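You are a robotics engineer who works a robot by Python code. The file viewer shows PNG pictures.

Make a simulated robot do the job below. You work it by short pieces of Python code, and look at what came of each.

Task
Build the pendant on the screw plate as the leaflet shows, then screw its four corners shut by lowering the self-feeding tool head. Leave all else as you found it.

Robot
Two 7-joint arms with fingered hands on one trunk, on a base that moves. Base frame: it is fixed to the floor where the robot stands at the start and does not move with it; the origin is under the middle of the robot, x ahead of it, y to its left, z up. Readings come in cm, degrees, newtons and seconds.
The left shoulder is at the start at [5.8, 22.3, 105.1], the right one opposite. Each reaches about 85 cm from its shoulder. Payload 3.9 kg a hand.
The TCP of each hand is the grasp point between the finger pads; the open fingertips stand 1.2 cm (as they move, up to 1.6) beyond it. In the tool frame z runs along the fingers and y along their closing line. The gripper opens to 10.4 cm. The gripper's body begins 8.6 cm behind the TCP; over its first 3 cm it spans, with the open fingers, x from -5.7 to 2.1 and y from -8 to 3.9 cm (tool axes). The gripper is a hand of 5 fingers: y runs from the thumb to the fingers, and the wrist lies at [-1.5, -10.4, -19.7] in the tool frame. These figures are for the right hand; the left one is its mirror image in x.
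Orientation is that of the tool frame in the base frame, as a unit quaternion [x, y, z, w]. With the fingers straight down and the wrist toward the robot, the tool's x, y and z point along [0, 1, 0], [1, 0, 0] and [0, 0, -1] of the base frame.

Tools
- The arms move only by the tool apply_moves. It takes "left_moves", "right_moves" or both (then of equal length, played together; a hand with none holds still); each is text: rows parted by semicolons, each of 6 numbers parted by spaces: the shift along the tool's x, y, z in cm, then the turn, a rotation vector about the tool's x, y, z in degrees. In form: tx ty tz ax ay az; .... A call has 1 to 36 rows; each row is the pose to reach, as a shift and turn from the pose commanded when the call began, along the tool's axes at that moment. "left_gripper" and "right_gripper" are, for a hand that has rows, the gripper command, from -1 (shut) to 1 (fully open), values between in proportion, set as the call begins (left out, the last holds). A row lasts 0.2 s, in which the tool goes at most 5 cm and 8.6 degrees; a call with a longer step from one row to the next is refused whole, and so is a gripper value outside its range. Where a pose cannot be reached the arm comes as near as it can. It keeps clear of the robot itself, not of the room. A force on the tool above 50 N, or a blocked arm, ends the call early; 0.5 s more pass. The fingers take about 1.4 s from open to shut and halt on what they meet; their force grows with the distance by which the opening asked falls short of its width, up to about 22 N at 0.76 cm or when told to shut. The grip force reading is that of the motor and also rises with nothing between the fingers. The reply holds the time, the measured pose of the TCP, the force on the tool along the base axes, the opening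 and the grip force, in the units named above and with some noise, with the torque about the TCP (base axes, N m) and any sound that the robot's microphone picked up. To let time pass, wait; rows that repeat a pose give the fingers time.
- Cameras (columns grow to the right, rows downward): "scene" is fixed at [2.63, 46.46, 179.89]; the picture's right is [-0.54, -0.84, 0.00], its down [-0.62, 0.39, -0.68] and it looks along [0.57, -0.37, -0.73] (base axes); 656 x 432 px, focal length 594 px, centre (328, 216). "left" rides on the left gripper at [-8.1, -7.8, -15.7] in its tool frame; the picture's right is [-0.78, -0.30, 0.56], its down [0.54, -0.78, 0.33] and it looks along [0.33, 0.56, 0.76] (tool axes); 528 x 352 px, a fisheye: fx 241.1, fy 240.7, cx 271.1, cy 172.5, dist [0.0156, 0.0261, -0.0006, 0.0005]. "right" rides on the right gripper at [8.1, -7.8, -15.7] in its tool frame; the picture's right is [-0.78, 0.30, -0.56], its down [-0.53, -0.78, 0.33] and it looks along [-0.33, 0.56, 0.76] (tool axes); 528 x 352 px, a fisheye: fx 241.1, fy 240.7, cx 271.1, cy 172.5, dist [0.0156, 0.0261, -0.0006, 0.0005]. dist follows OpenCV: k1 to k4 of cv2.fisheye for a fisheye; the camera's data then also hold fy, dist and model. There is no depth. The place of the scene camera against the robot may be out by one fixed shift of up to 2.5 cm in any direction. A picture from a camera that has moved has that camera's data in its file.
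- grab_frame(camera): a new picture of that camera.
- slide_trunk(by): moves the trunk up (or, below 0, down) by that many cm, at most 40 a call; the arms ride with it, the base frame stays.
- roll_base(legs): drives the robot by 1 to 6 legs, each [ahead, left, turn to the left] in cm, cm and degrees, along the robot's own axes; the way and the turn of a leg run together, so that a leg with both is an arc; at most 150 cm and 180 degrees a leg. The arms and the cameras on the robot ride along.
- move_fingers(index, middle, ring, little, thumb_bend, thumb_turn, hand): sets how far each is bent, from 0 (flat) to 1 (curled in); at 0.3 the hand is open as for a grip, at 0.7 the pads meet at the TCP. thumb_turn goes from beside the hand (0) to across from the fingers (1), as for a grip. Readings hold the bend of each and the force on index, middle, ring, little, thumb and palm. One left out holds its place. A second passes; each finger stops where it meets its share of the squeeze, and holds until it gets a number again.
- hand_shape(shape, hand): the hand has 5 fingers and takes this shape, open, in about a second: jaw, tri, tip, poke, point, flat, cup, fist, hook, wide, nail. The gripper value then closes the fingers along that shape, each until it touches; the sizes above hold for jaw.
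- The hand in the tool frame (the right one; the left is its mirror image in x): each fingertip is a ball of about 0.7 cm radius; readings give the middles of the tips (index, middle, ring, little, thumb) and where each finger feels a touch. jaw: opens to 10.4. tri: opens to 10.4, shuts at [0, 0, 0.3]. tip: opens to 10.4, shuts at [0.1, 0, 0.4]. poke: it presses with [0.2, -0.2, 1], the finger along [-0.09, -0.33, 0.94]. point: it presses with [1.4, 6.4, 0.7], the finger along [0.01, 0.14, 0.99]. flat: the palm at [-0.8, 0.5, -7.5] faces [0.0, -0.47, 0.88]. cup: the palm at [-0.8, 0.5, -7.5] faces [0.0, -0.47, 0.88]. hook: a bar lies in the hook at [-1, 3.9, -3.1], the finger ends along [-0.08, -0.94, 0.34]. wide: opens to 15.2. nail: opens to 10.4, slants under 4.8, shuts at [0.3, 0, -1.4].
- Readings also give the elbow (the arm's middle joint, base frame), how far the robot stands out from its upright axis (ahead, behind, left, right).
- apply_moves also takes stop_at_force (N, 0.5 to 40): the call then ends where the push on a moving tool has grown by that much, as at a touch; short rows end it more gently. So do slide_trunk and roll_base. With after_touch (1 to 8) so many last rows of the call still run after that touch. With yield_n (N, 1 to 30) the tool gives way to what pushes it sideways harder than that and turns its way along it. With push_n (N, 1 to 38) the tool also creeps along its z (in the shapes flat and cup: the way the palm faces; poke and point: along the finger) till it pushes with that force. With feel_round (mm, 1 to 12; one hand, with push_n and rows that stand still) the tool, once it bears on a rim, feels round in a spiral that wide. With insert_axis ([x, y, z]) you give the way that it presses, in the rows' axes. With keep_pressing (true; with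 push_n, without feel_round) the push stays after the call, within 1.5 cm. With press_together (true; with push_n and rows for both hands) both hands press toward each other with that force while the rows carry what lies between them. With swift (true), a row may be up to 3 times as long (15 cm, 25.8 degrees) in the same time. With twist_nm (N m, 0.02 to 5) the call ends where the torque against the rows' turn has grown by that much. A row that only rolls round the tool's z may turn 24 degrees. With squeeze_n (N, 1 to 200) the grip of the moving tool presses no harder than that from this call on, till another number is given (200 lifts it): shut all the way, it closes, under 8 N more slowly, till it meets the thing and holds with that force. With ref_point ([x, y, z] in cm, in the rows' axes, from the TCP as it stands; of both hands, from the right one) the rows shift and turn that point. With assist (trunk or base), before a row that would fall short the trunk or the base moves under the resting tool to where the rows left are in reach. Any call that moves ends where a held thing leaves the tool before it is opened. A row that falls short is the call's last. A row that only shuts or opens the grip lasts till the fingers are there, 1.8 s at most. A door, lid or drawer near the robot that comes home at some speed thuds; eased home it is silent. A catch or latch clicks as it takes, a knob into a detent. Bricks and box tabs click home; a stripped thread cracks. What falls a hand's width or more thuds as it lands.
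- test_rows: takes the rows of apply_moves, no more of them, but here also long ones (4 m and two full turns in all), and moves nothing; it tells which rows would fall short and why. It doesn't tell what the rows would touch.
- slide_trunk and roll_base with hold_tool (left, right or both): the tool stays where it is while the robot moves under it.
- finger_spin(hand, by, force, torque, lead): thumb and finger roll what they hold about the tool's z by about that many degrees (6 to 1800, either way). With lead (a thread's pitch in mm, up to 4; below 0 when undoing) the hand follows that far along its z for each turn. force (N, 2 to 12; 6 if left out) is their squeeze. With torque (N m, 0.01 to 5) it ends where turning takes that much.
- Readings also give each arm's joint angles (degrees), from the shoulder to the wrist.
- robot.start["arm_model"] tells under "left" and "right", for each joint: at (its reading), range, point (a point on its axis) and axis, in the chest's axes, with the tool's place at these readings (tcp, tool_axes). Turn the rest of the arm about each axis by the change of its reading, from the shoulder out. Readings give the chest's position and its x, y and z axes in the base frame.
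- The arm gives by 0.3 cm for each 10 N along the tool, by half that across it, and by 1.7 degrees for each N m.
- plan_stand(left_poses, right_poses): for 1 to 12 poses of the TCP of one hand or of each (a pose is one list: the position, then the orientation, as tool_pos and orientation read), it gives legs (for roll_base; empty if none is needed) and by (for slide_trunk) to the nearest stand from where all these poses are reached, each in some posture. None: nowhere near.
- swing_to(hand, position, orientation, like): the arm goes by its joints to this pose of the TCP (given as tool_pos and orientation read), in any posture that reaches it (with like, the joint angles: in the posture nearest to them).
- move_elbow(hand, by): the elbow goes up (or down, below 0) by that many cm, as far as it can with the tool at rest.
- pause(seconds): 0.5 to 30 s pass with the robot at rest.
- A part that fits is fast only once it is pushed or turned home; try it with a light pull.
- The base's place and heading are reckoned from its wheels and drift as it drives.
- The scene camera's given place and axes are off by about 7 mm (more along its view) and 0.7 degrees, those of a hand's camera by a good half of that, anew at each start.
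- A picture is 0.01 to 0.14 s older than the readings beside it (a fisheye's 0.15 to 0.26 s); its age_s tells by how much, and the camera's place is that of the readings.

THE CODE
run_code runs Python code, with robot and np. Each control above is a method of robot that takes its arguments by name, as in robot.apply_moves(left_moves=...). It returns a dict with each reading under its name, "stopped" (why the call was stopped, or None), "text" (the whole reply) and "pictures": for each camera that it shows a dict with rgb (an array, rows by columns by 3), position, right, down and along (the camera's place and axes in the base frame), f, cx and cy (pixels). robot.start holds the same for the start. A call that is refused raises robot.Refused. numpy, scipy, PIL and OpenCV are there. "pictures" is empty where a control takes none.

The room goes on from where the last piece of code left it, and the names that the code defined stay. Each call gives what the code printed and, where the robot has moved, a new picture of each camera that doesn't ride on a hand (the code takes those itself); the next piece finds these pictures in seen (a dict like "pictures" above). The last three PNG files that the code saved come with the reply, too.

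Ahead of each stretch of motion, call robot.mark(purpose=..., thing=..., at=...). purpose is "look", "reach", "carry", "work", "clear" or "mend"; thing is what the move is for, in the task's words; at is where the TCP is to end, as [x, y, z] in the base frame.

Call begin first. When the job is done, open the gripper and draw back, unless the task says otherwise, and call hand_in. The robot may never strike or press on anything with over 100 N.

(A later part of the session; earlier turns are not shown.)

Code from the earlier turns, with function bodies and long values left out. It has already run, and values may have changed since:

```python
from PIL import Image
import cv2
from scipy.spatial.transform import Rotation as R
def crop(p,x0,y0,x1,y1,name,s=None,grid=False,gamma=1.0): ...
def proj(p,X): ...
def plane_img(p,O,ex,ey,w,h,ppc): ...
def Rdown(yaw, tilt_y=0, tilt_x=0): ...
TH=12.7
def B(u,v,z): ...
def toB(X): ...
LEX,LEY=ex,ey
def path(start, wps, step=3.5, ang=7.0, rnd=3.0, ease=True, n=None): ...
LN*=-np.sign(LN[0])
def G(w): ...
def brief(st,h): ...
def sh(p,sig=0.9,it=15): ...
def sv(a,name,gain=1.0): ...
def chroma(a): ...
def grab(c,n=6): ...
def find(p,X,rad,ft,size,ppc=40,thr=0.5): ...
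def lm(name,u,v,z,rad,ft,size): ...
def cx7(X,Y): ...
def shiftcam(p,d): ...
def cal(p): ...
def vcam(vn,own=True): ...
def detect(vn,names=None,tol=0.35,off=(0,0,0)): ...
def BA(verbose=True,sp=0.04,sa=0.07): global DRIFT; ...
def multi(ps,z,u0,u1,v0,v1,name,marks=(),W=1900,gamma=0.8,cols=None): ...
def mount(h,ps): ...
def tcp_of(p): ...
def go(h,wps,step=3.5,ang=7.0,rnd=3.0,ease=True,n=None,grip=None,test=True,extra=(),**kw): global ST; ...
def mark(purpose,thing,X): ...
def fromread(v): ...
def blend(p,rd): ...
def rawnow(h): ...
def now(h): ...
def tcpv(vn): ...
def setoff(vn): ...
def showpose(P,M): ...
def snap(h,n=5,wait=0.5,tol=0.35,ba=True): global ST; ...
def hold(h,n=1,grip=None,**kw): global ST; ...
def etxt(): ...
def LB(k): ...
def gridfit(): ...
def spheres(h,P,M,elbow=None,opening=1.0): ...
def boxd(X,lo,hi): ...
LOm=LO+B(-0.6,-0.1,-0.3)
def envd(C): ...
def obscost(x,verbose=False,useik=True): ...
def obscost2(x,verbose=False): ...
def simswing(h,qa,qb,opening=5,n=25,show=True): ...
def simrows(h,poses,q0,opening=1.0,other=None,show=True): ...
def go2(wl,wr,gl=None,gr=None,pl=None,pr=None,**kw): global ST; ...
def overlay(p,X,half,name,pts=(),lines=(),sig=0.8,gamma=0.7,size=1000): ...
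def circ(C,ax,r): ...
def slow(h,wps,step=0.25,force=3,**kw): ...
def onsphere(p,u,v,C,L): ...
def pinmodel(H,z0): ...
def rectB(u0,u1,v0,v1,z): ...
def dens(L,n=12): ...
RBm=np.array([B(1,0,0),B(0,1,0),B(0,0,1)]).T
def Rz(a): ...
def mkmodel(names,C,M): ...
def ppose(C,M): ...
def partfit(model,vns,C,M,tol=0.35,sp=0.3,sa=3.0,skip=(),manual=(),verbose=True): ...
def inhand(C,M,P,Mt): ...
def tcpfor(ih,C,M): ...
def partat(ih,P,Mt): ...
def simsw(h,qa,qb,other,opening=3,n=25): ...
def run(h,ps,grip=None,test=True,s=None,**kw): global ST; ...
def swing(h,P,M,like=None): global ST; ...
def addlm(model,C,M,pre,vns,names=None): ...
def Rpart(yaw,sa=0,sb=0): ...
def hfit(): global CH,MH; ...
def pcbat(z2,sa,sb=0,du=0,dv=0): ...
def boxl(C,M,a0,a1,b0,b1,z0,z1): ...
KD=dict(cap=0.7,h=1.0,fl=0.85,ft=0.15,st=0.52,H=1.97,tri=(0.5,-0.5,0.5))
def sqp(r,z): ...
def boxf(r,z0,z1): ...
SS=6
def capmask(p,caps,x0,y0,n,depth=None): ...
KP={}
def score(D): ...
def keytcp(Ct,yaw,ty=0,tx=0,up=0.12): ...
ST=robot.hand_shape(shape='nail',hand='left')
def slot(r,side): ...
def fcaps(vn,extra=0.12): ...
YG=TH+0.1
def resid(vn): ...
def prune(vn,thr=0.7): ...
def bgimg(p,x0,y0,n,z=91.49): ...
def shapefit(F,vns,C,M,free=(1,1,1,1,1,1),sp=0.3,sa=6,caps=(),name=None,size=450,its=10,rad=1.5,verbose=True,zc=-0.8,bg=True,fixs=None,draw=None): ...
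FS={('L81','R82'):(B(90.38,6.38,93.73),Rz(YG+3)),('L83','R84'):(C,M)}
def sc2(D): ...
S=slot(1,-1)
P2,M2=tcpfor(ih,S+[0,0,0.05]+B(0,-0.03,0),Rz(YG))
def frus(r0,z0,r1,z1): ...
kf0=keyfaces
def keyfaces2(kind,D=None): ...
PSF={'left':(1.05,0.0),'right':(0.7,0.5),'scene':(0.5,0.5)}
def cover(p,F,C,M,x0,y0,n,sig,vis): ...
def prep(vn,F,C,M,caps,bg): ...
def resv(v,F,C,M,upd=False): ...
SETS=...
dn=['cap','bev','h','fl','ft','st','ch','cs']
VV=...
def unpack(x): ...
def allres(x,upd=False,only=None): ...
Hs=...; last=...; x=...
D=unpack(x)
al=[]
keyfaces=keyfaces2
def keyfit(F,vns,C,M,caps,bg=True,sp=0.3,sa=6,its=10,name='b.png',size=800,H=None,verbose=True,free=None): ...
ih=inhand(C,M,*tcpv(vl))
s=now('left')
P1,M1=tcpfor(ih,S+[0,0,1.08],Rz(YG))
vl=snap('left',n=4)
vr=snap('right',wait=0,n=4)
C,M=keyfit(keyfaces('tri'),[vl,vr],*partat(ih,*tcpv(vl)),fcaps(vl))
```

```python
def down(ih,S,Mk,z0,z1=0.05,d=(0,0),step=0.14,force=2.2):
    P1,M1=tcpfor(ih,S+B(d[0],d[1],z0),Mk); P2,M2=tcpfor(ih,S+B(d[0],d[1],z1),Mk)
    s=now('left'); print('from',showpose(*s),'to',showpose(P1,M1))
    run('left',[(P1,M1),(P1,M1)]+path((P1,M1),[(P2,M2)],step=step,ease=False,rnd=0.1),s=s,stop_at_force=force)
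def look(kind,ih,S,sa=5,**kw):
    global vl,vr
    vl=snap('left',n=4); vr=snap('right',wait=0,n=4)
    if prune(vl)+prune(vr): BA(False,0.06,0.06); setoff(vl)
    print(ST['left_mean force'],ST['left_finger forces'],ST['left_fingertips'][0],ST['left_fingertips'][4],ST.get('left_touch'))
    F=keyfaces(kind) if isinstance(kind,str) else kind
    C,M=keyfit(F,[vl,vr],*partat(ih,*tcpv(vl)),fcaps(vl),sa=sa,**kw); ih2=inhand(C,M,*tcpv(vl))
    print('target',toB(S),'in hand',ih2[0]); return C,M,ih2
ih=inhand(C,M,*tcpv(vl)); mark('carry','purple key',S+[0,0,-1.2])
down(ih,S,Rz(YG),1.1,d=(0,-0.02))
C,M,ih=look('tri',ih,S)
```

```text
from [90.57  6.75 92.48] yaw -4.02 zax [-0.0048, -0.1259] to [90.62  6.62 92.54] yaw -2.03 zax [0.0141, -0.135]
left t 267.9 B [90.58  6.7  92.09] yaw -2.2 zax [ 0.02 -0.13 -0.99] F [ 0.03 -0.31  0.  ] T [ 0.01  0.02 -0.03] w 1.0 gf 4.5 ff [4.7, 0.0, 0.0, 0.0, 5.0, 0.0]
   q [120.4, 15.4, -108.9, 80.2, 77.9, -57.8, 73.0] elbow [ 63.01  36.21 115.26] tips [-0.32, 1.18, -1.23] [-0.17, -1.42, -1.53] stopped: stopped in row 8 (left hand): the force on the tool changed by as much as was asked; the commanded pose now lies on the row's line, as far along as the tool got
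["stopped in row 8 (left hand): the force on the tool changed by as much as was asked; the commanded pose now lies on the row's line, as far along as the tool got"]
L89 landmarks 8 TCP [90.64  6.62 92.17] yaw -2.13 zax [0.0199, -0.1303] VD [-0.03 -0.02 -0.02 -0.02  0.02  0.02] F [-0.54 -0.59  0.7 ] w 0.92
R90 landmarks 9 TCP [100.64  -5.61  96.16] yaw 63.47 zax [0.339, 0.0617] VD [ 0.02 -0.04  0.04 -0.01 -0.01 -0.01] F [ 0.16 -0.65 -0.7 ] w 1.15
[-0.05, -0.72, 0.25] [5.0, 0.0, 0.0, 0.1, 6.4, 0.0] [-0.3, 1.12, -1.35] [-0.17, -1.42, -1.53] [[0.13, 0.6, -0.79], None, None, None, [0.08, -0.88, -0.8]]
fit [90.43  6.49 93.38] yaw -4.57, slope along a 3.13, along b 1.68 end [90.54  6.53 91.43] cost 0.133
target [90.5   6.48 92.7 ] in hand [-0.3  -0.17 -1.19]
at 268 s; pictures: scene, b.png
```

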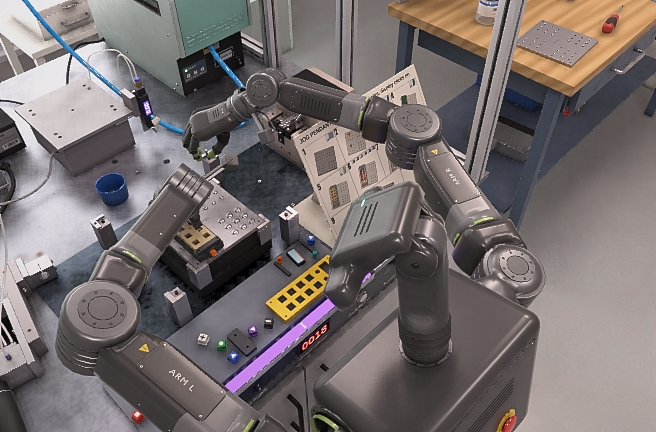

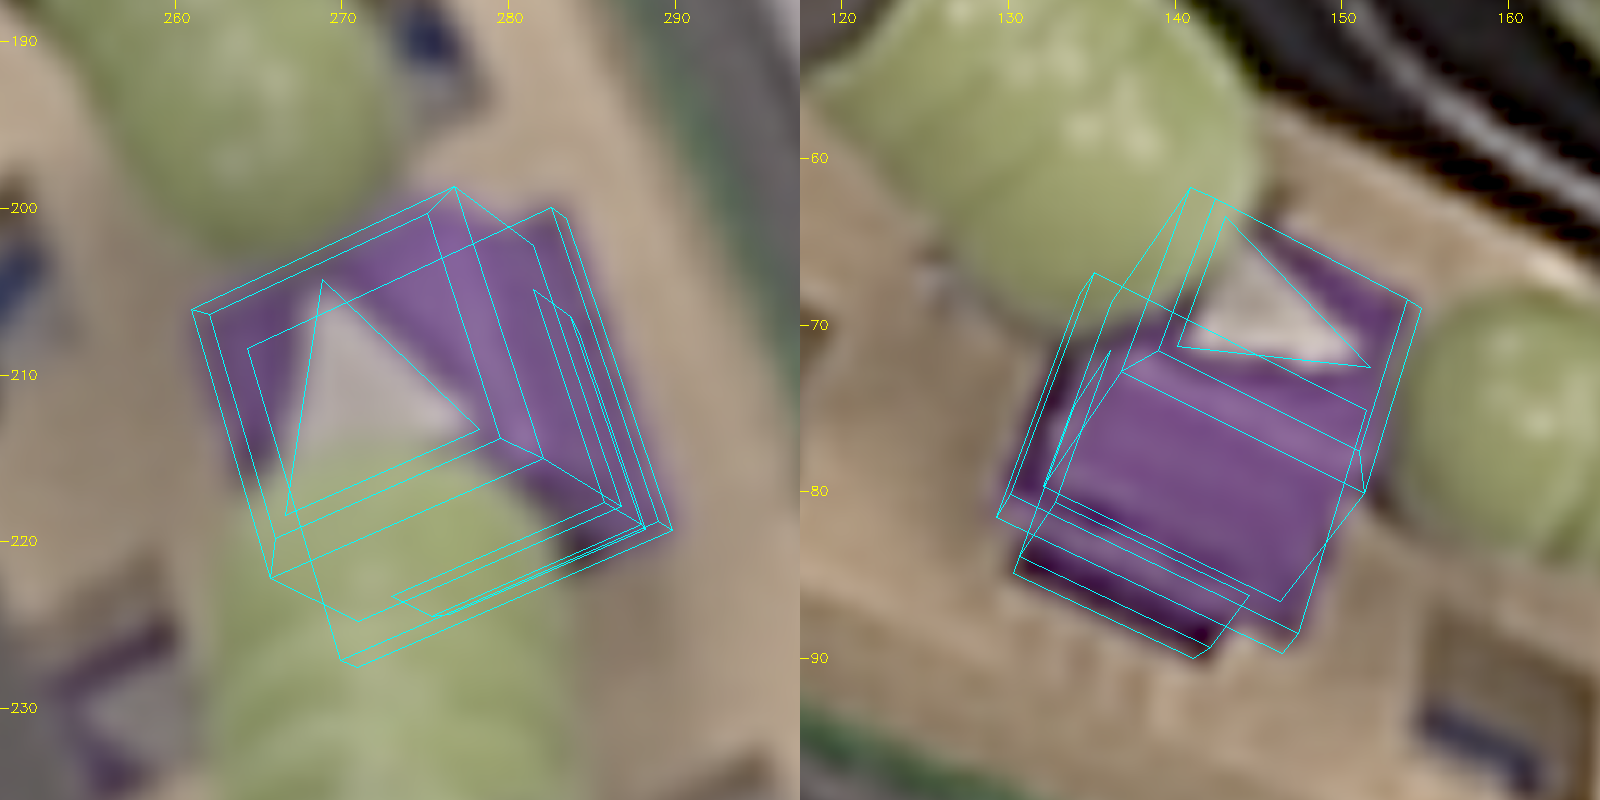

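```python
def work(ih,C,M,S,seq,push=2,H=None):
    # seq: (du,dv,dyaw) of the upright part about the hole's axis, at the present depth
    s=now('left'); ps=[]
    for du,dv,dy in seq:
        X=S+B(du,dv,0); X[2]=C[2]; ps.append(tcpfor(ih,X,Rz(np.degrees(np.arctan2(Mk[1,0],Mk[0,0]))+dy)))
    run('left',ps,s=s,push_n=push); print(showpose(*now('left')))
Mk=Rz(YG); mark('work','purple key',S-[0,0,1.2])
work(ih,C,M,S,[(0,0,-2),(0,-0.03,0),(0,-0.05,2),(0,-0.03,0),(0,-0.02,0),(0,-0.02,0)])
C,M,ih=look('tri',ih,S)
```

```text
left t 270.0 B [90.66  6.62 91.77] yaw 2.6 zax [-0.03 -0.16 -0.99] F [-0.64  0.35 -0.5 ] T [0.01 0.04 0.  ] w 0.91 gf 4.8 ff [5.3, 0.0, 0.0, 0.0, 5.7, 0.1]
   q [119.5, 14.3, -107.9, 77.5, 80.6, -60.5, 75.1] elbow [ 63.47  36.   114.82] tips [-0.3, 1.12, -1.35] [-0.17, -1.42, -1.53] stopped: None
[90.6   6.62 91.79] yaw 2.54 zax [-0.026, -0.1611]
L91 landmarks 7 TCP [90.64  6.52 91.8 ] yaw 2.51 zax [-0.0258, -0.1609] VD [-0.   -0.1  -0.03 -0.05  0.   -0.  ] F [0.45 0.62 0.4 ] w 0.83
R92 landmarks 9 TCP [100.65  -5.62  96.16] yaw 63.45 zax [0.3386, 0.0624] VD [ 0.02 -0.03  0.04  0.01 -0.01 -0.01] F [0.57 0.69 0.  ] w 1.15
[-0.12, -0.42, -0.29] [4.9, 0.0, 0.0, 0.0, 5.1, 0.0] [-0.38, 1.06, -1.28] [-0.16, -1.38, -1.43] [[0.08, 0.63, -0.72], None, None, None, [0.14, -0.94, -0.75]]
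fit [90.48  6.34 93.02] yaw -0.14, slope along a 0.15, along b 3.98 end [90.49  6.48 91.07] cost 0.148
target [90.5   6.48 92.7 ] in hand [-0.36 -0.21 -1.17]
at 270 s; pictures: scene, b.png
```

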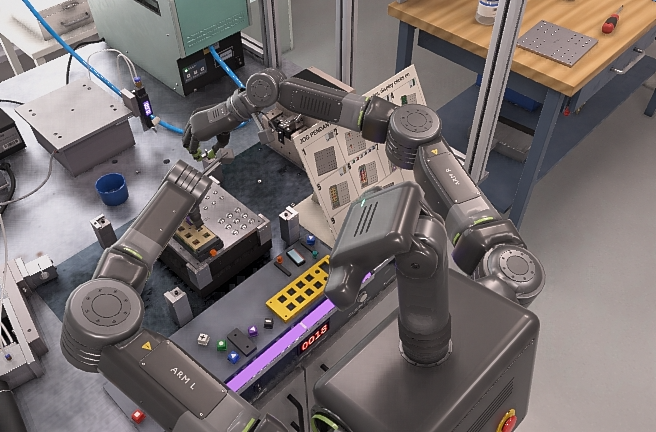

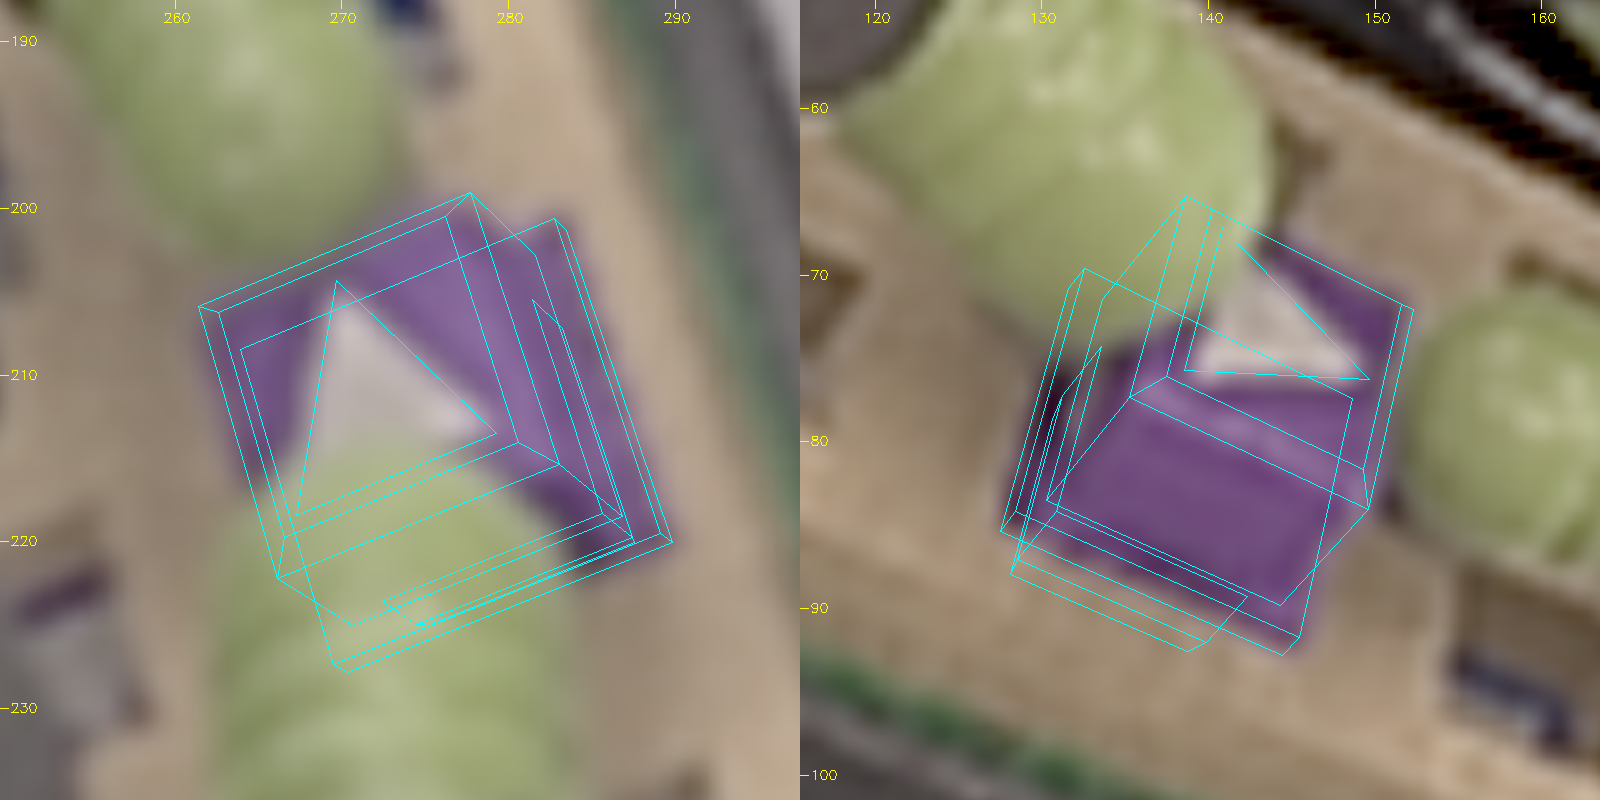

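```python
def release(dz=0.22,d=(0,0),w=2.1,rise=2.5):
    s=now('left'); P,M=s; P1=P+B(d[0],d[1],-dz)
    if dz>0: run('left',[((P+P1)/2,M),(P1,M)],s=s)
    s=(P1,M); mark('clear',THING,P1+[0,0,rise])
    run('left',[s,s,(P1+[0,0,0.3],M),(P1+[0,0,1.2],M),(P1+[0,0,rise],M)],s=s,grip=G(w),squeeze_n=200)
THING='purple key'
release(d=(0,0.1))
vr=snap('right',n=4); vl=snap('left',n=4,wait=0)
def seated(kind,S,yaw,vns):
    F=keyfaces(kind)[8:]
    return keyfit(F,vns,S,Rz(YG+yaw),fcaps(vns[0]) if vns[0][0]=='L' else (),sa=3)
seated('tri',S,0,[vl,vr]); crop(vcam(vr),60,0,240,140,'a.png',gamma=0.6)
```

```text
left t 271.2 B [90.76  6.63 91.49] yaw 2.4 zax [-0.02 -0.16 -0.99] F [-0.68  0.15  0.  ] T [-0.   -0.02 -0.02] w 0.83 gf 5.3 ff [5.0, 0.0, 0.0, 0.0, 5.3, 0.0]
   q [119.3, 14.4, -108.0, 77.6, 80.3, -60.3, 75.3] elbow [ 63.09  35.66 114.67] tips [-0.38, 1.06, -1.28] [-0.16, -1.38, -1.43] stopped: None
left t 273.2 B [90.61  6.7  94.11] yaw 2.6 zax [-0.02 -0.16 -0.99] F [ 0.5  -0.52 -0.4 ] T [ 0.02 -0.    0.  ] w 2.08 gf 0.1 ff [0.0, 0.0, 0.0, 0.0, 0.0, 0.0]
   q [120.9, 14.4, -106.1, 76.5, 82.2, -62.6, 73.1] elbow [ 62.96  35.71 115.76] tips [-0.24, 1.8, -1.3] [-0.22, -1.86, -1.47] stopped: None
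R93 landmarks 13 TCP [100.66  -5.62  96.15] yaw 63.45 zax [0.3388, 0.0624] VD [ 0.02 -0.03  0.05  0.   -0.02 -0.01] F [-0.48 -0.3   0.8 ] w 1.15
L94 landmarks 12 TCP [90.65  6.64 94.08] yaw 2.49 zax [-0.0266, -0.1609] VD [0.01 0.01 0.04 0.   0.05 0.03] F [ 0.1  -0.02 -0.9 ] w 2.08
fit [90.59  6.48 92.73] yaw 2.42, slope along a -2.84, along b 1.68 end [90.49  6.53 90.78] cost 0.150
at 274 s; pictures: scene, b.png, a.png
```

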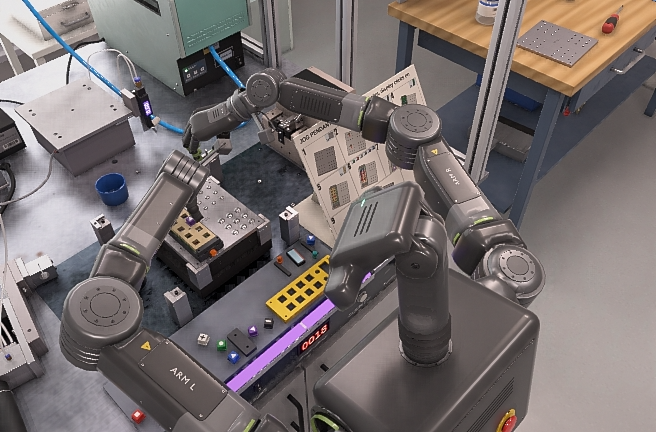

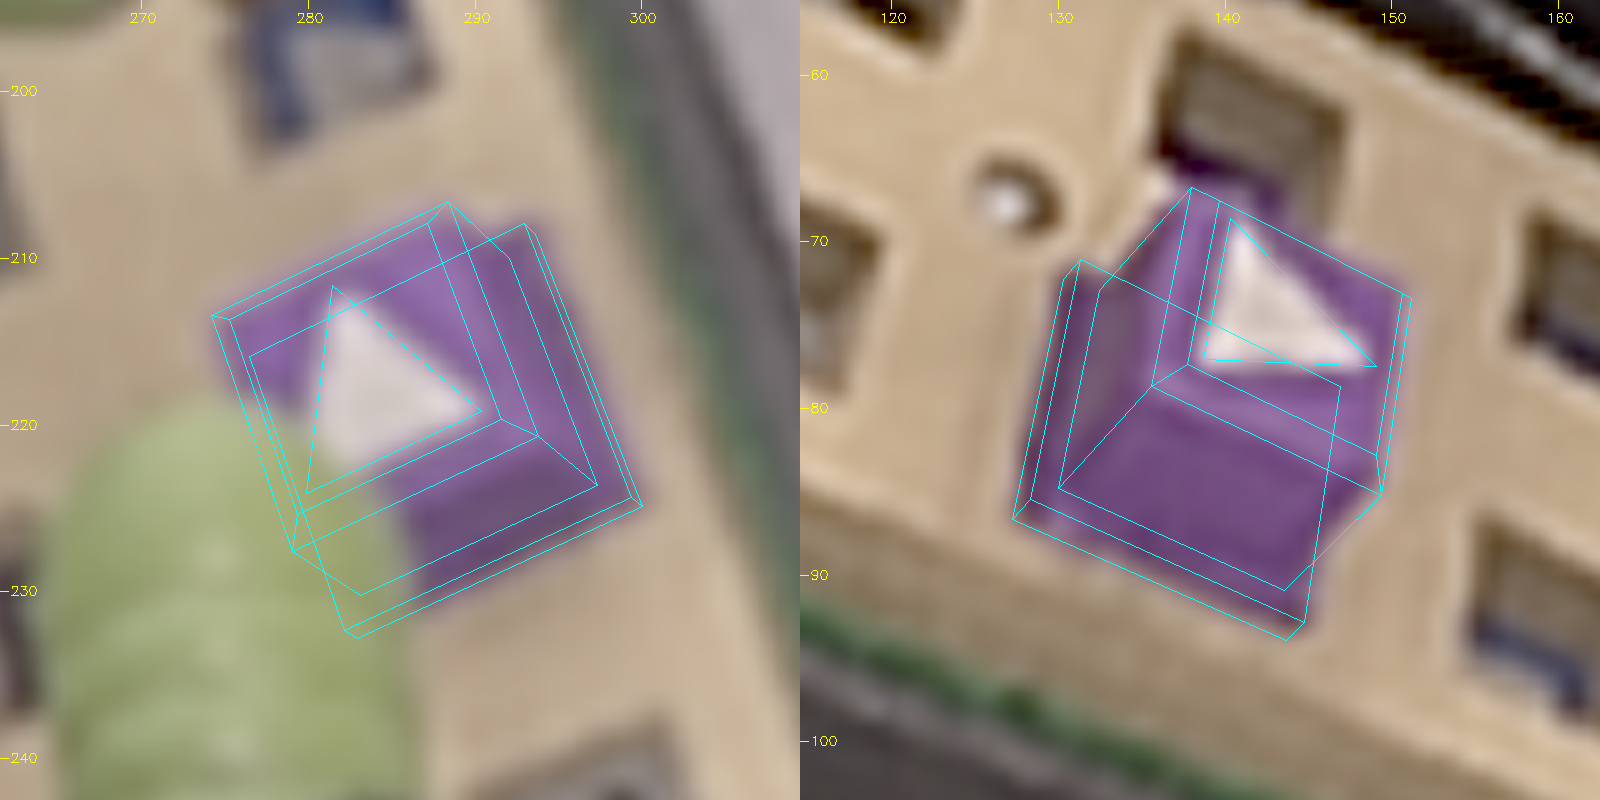

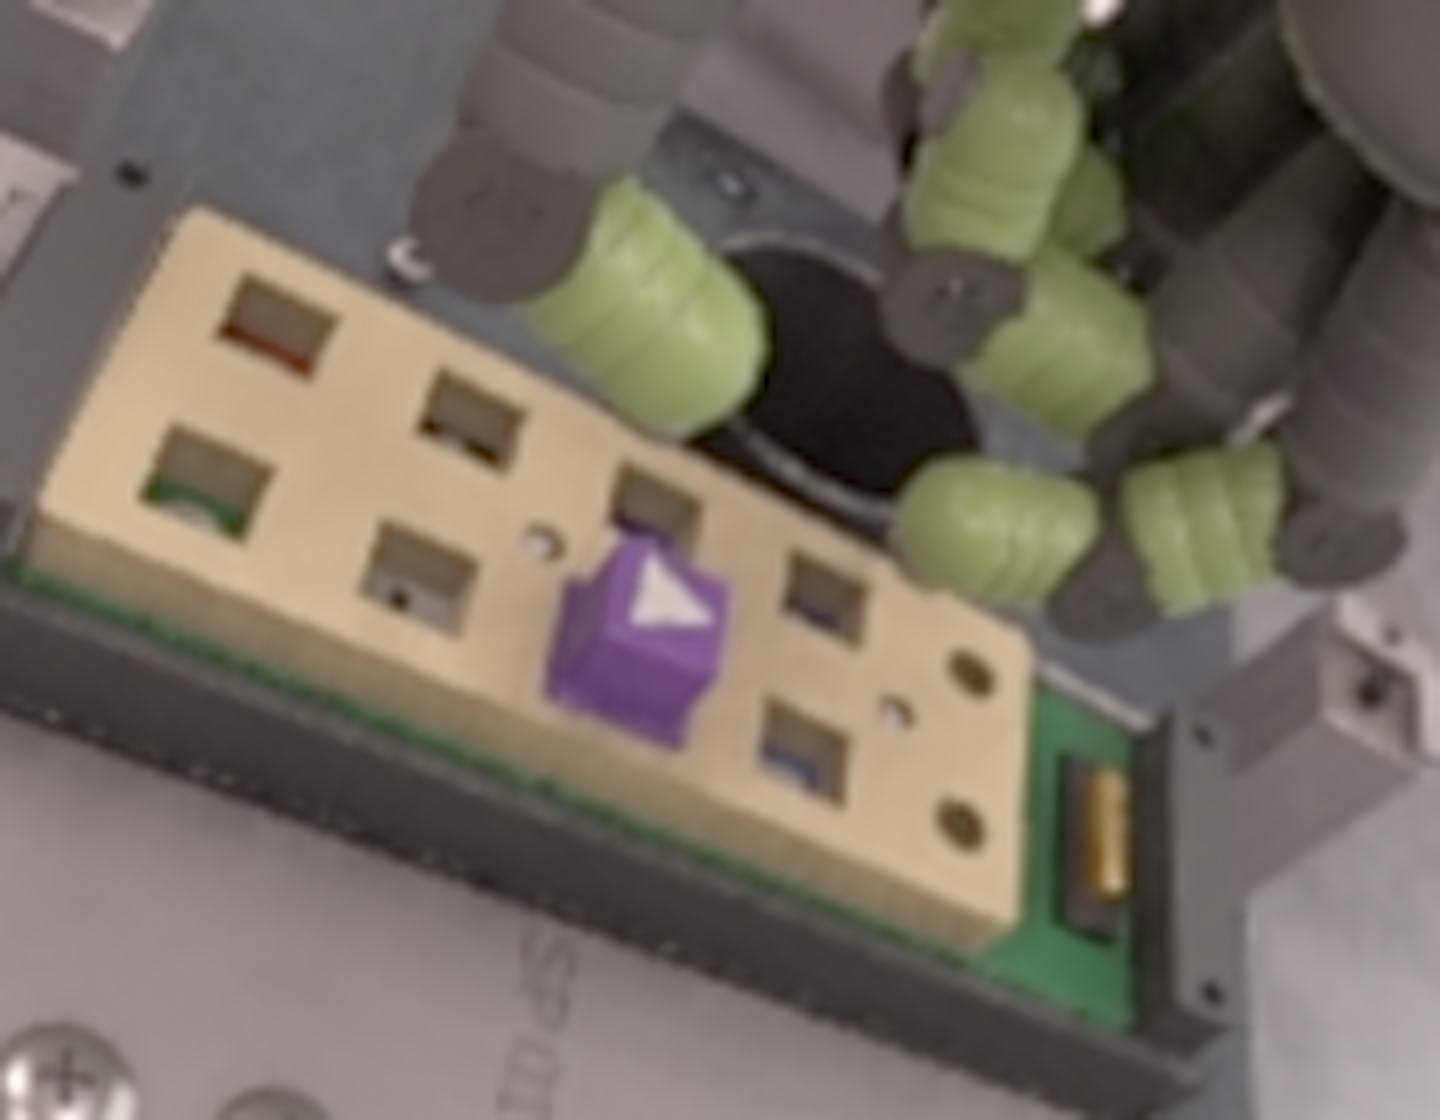

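```python
multi([vcam('R1'),vcam('L53'),vcam('L48')],81.1,66,86,-22,0,'a.png',gamma=0.7)
multi([vcam('R1'),vcam('L77'),vcam('L48')],89,76,86,-16,-6,'b.png',gamma=0.7)
print(toB(LOm),toB(LEX),toB(LEY),toB(LN),[toB(LOm+LEX*a+LEY*b) for a,b in ((0,0),(38,0),(0,28.5),(38,28.5))])
p=vcam('R1'); crop(p,0,0,528,352,'c.png',gamma=0.7)
```

```text
[ 82.78 -15.22 104.99] [ 0. -1.  0.] [-0.5  -0.   -0.86] [-0.86 -0.    0.5 ] [array([ 82.78, -15.22, 104.99]), array([ 82.78, -53.22, 104.99]), array([ 68.45, -15.22,  80.35]), array([ 68.46, -53.22,  80.35])]
at 274 s; pictures: a.png, b.png, c.png
```

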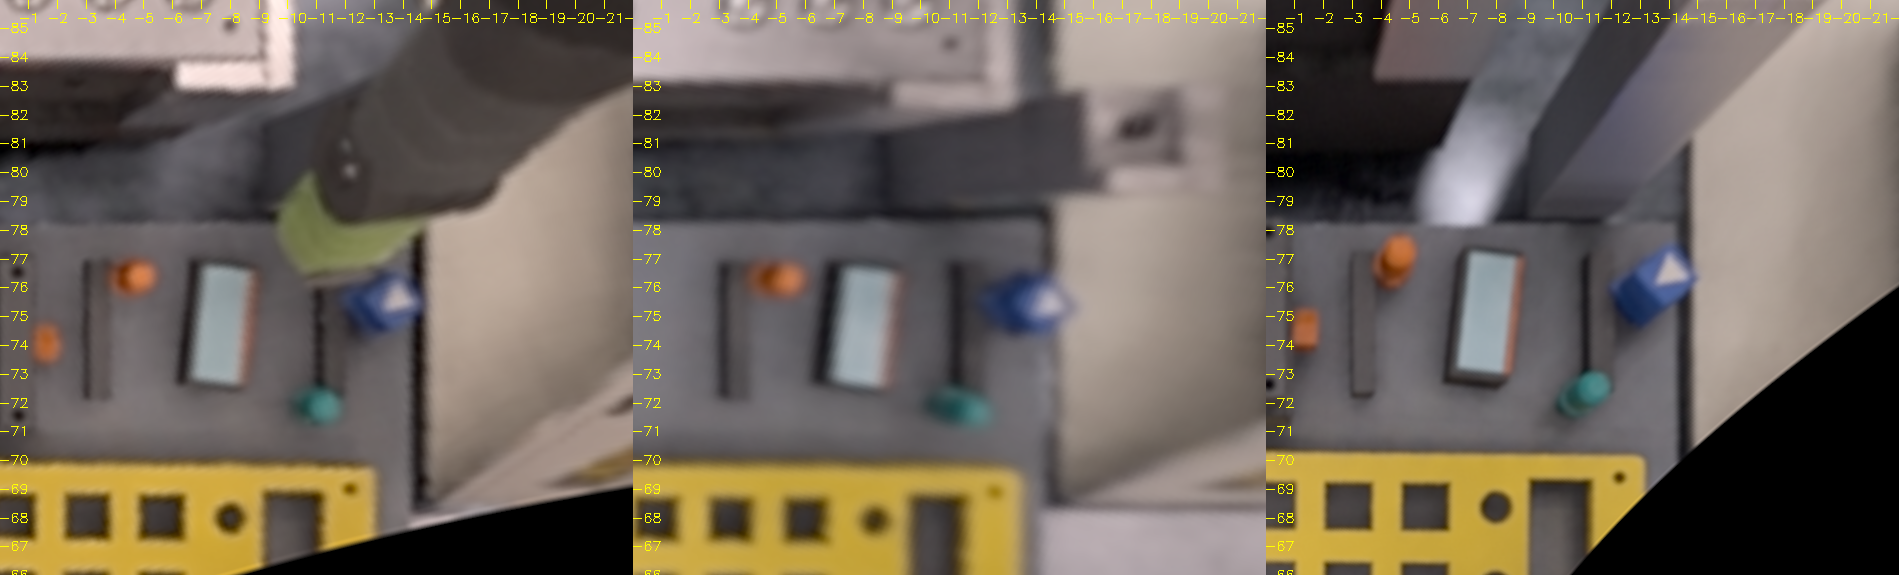

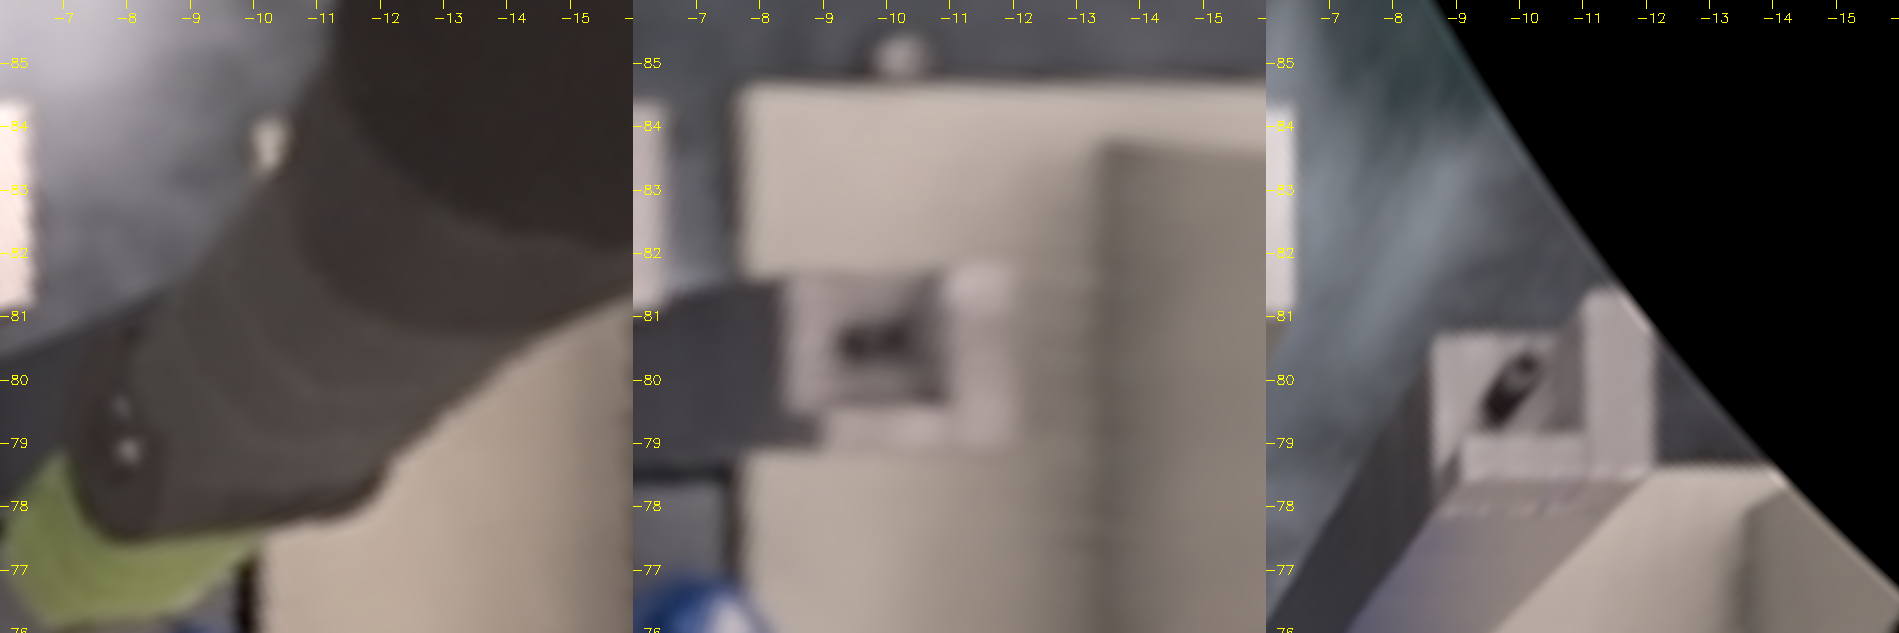

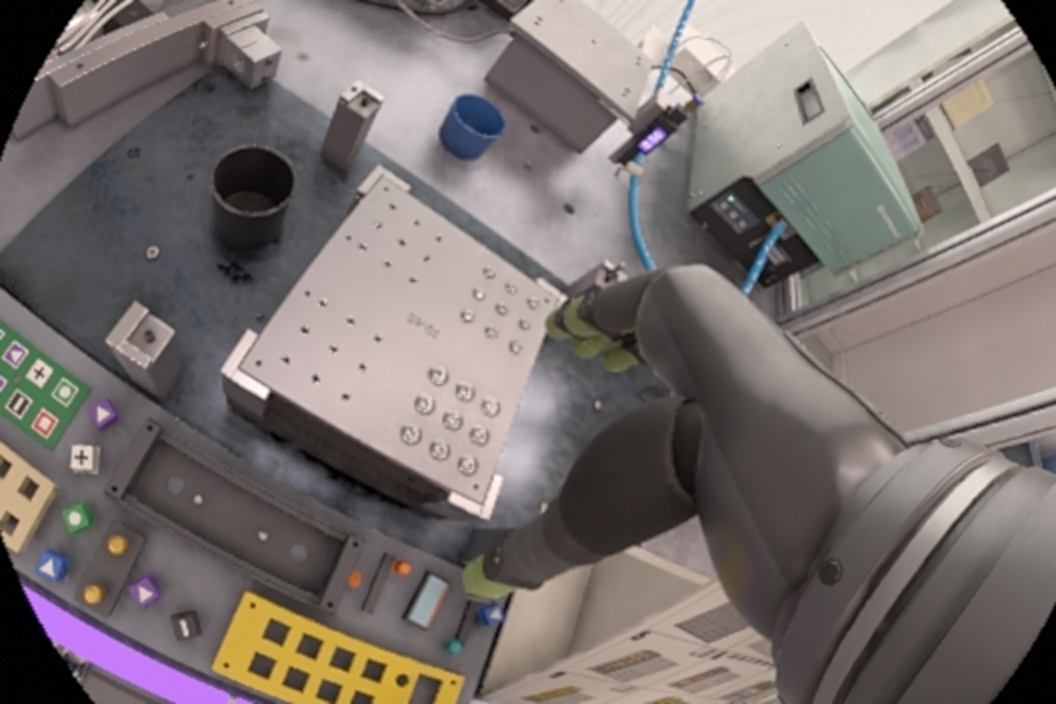

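```python
def toolgrid(vr_,vl_,x,name,y0=-12,y1=9,z0=-16,z1=3,ppc=45):
    P,M=tcpv(vl_); p=vcam(vr_)
    a=plane_img(p,P+M@np.array([x,y0,z0]),M[:,1],M[:,2],y1-y0,z1-z0,ppc); a=(np.clip(a/255,0,1)**0.6*255).astype(np.uint8).copy()
    for y in range(y0,y1):
        for z in range(z0,z1): cv2.circle(a,(int((y-y0)*ppc),int((z-z0)*ppc)),1,(255,0,0),-1)
    for y in range(y0,y1,2): cv2.putText(a,str(y),(int((y-y0)*ppc)-8,14),0,0.45,(255,255,0),1)
    for z in range(z0,z1,2): cv2.putText(a,str(z),(2,int((z-z0)*ppc)+4),0,0.45,(255,255,0),1)
    print(vr_,'camera in tool',M.T@(p['position']-P)); return a
Image.fromarray(np.hstack([toolgrid('R90','L89',-0.4,None),toolgrid('R45','L44',-0.3,None)])).save('a.png')
crop(vcam('R67'),100,0,400,200,'b.png',gamma=0.6)
```

```text
R90 camera in tool [-17.99  -4.76 -13.22]
R45 camera in tool [-24.19   2.28  -4.13]
at 274 s; pictures: a.png, b.png
```

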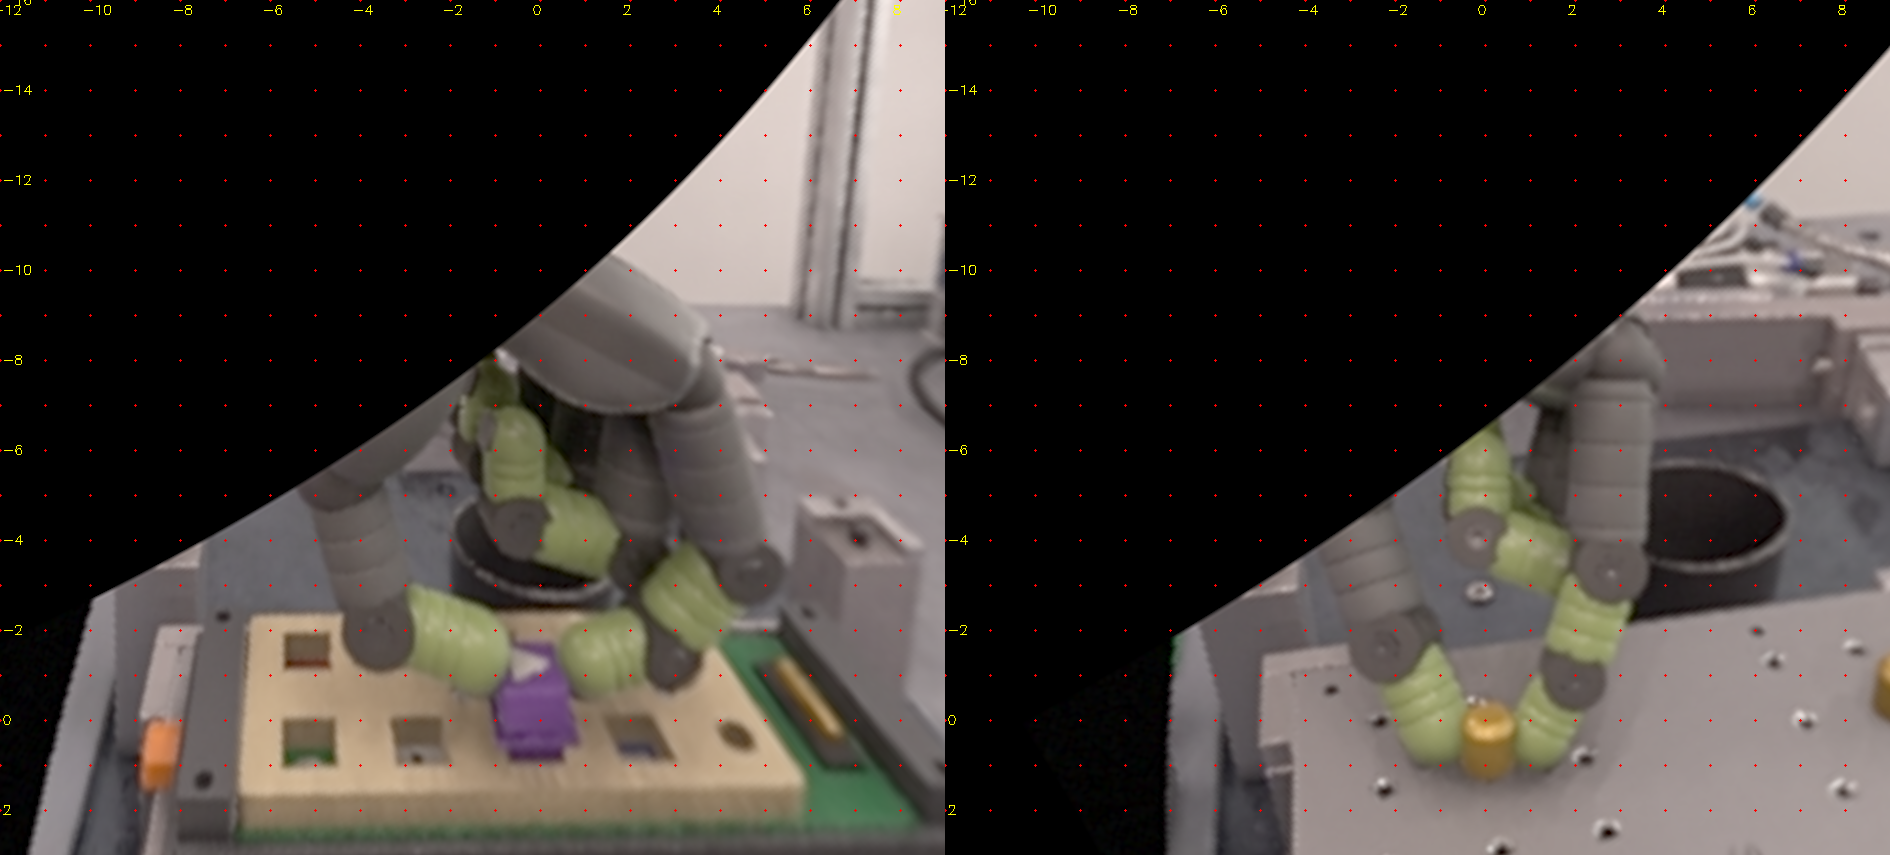

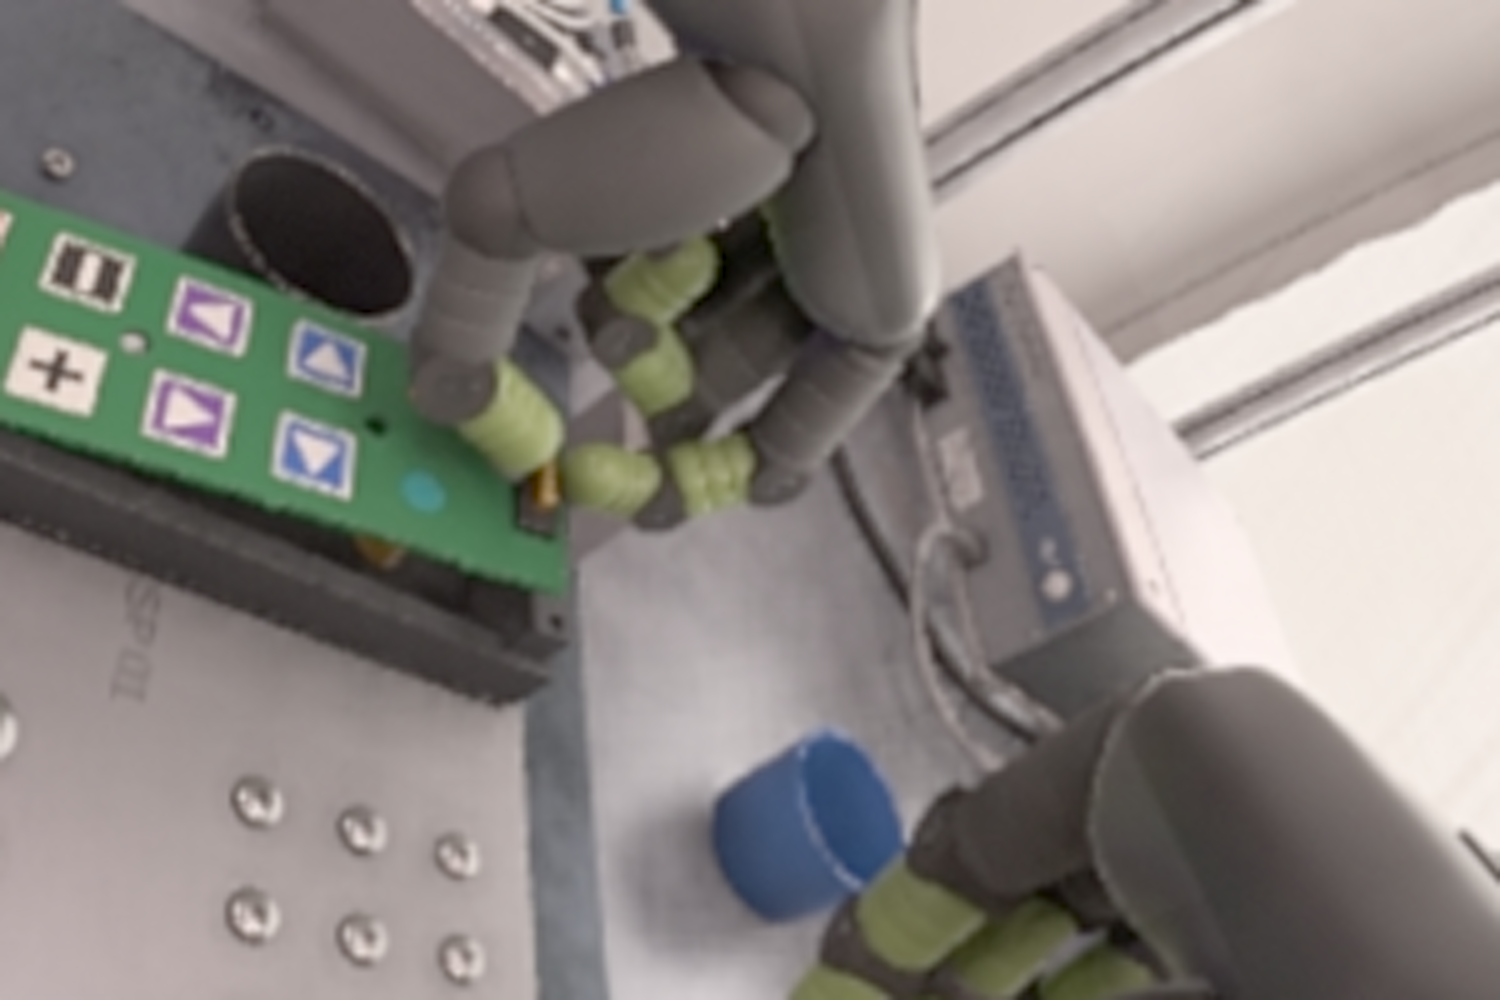

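```python
def handcaps(h,shape,w=2.3):
    o=(w-1.0)/2
    if shape=='nail': I=[(-.25,1.15+o,-1.4),(-.5,2.8+o,-1.9),(-.7,4.3+o*.6,-3.9),(-1,2.8,-8.3)]; T=[(-.25,-1.3-o,-1.45),(-.2,-3.6-o*.9,-2.5),(-.1,-4.3-o*.6,-6.2),(0,-3,-11)]; gp=(-.25,0,-1.4)
    else: I=[(-.1,1.15+o,.4),(-.3,2.05+o*.9,-1.1),(-.6,2.8+o*.7,-3.5),(-1,3.0,-8.2)]; T=[(0,-1.15-o,.3),(0,-2.2-o*.9,-1.8),(0,-3-o*.7,-5.2),(0,-3,-11)]; gp=(-.05,0,.35)
    c=[(I[0],I[1],.72),(I[1],I[2],.8),(I[2],I[3],.9),(T[0],T[1],.88),(T[1],T[2],.95),(T[2],T[3],1.7)]
    for x,dz in ((1,0),(2.7,-.5),(4.4,-1.2)):
        pip=(x,2.4,-3.7+dz); dip=(x*.9,0,-4+dz); c+=[((x,2.9,-8.2+dz*.6),pip,.9),(pip,dip,.8),(dip,(x*.85,-.4,-5.3+dz),.72)]
    for x in (-.4,1.8,4): c+=[((x,2.1,-8.5),(1.5+(x-1.8)*.5,-5,-14.5),1.8),((x,-.5,-9),(1.5+(x-1.8)*.5,-6,-13),1.8)]
    c+=[((1.5,-5.5,-14),(1.5,-10.4,-19.7),3.6),((1.5,-10.4,-19.7),(1.5,-10.4,-19.7),4.8),((-8.6,-8.5,-16.7),(-8.6,-8.5,-16.7),2.8),((-8,-8.5,-16.7),(0,-8,-16),1.6)]
    s=np.array([1 if h=='left' else -1,1,1]); C=[];Rr=[]
    for a,b,r in c:
        for f in np.linspace(0,1,max(2,int(np.linalg.norm(np.subtract(a,b))/0.6)+1)): C.append((np.array(a)*(1-f)+np.array(b)*f)*s); Rr.append(r)
    return np.array(C),np.array(Rr),np.array(gp)*s
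def corner_d(C,extra=()):
    Cb=toBm(C); Lc=np.stack([(C-LOm)@LEX,(C-LOm)@LEY,(C-LOm)@LN],-1)
    ds=[boxd(Lc,(-0.2,0,-0.6),(38,28.5,0.1)),boxd(Cb,(78.6,-12.1,0),(81.6,-8.8,89)),boxd(Cb,(80.5,-6.4,0),(101.5,13,89.3)),boxd(Cb,(62,-60,0),(79,40,81.1)),boxd(Cb,(63.8,-12.3,0),(70,5.4,82.4)),boxd(Cb,(76,-50,0),(90,-19.5,95))]+[boxd(Cb,*e) for e in extra]
    return np.array(ds)
toBm=lambda C:C@RBm
EX={'teal':((71.1,-10.9,0),(72.2,-9.8,83.1)),'disp':((72.4,-8.3,0),(76.7,-6.4,82.4)),'orange':((75.6,-4.8,0),(76.7,-3.7,83.1))}
res=[]
for h in ('left','right'):
  for shape in ('tip','nail'):
    Ch_,Rh,gp=handcaps(h,shape)
    for y0 in (38.7,-51.3,128.7,-141.3):
      best=None
      for dy in (0,):
        for ty in range(-50,51,5):
          for tx in range(-20,21,5):
            M=Rdown(TH+y0+dy,ty,tx); P=KP['kblue2'][0]+[0,0,-0.25 if shape=='tip' else 0]-M@gp
            d=(corner_d(P+Ch_@M.T,EX.values())-Rh).min(1); sc=min(d.min(),0.9)-0.004*abs(ty)-0.012*abs(tx)
            if best is None or sc>best[0]: best=(sc,ty,tx,np.round(d,1))
      print(h,shape,y0,best[1:])
```

```text
left tip 38.7 (-40, 0, array([1. , 0.8, 3.7, 0.8, 1.6, 5.3, 1.3, 0.8, 1.9]))
left tip -51.3 (10, -20, array([-0.3, -0.6,  3.9,  0.3,  2.6,  3.8,  0.3,  1.3,  4.9]))
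left tip 128.7 (0, 20, array([0.2, 1.1, 6.1, 0.3, 3.1, 3.1, 0.8, 1.2, 4.3]))
left tip -141.3 (50, 0, array([1.1, 0.9, 3.3, 0.9, 1.7, 5.4, 1.2, 1.3, 2.3]))
left nail 38.7 (-40, 0, array([-0.3, -0.6,  2.2,  0.7,  1.3,  5.2,  0.2, -0.6,  1.6]))
left nail -51.3 (30, -15, array([-1. , -0.1,  5.2,  0.7,  1.7,  1.6, -0.1,  0.1,  4.3]))
left nail 128.7 (25, 5, array([-0.7, -0.7,  2.7,  1.1,  2.8,  2.2,  0.5,  0.7,  3.3]))
left nail -141.3 (50, 0, array([-0.2, -0.6,  2. ,  1.1,  1.6,  4.7,  1.9,  1.4,  2.1]))
right tip 38.7 (-50, 0, array([1.1, 1. , 3.9, 0.9, 2. , 5.2, 1.5, 1.1, 2.6]))
right tip -51.3 (-5, -20, array([-0.3,  0.7,  5.3,  0.3,  2.7,  4.4,  0.5,  1.3,  4.3]))
right tip 128.7 (-5, 20, array([-0.2,  0.8,  3.4,  0.3,  2.5,  3.8,  0.3,  1.5,  3.8]))
right tip -141.3 (35, 0, array([0.8, 0.8, 2.9, 0.8, 1.2, 5.3, 1. , 1.7, 3.5]))
right nail 38.7 (-50, 5, array([-0.2, -0.2,  2. ,  1.1,  2. ,  5.3,  2.2,  1.1,  2.3]))
right nail -51.3 (-25, 10, array([-1. , -1. ,  2.4,  0.9,  3.3,  1.9,  1.1,  1.5,  4.1]))
right nail 128.7 (15, 20, array([-0.6, -0.5,  0. ,  0.5,  1.6,  3.6, -0.3,  0.5,  1.4]))
right nail -141.3 (35, 0, array([-0.6, -0.6,  1.6,  1.1, -0.1,  5. , -0.3,  0.6,  2.9]))
at 274 s; pictures: none, as the robot has not moved
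```

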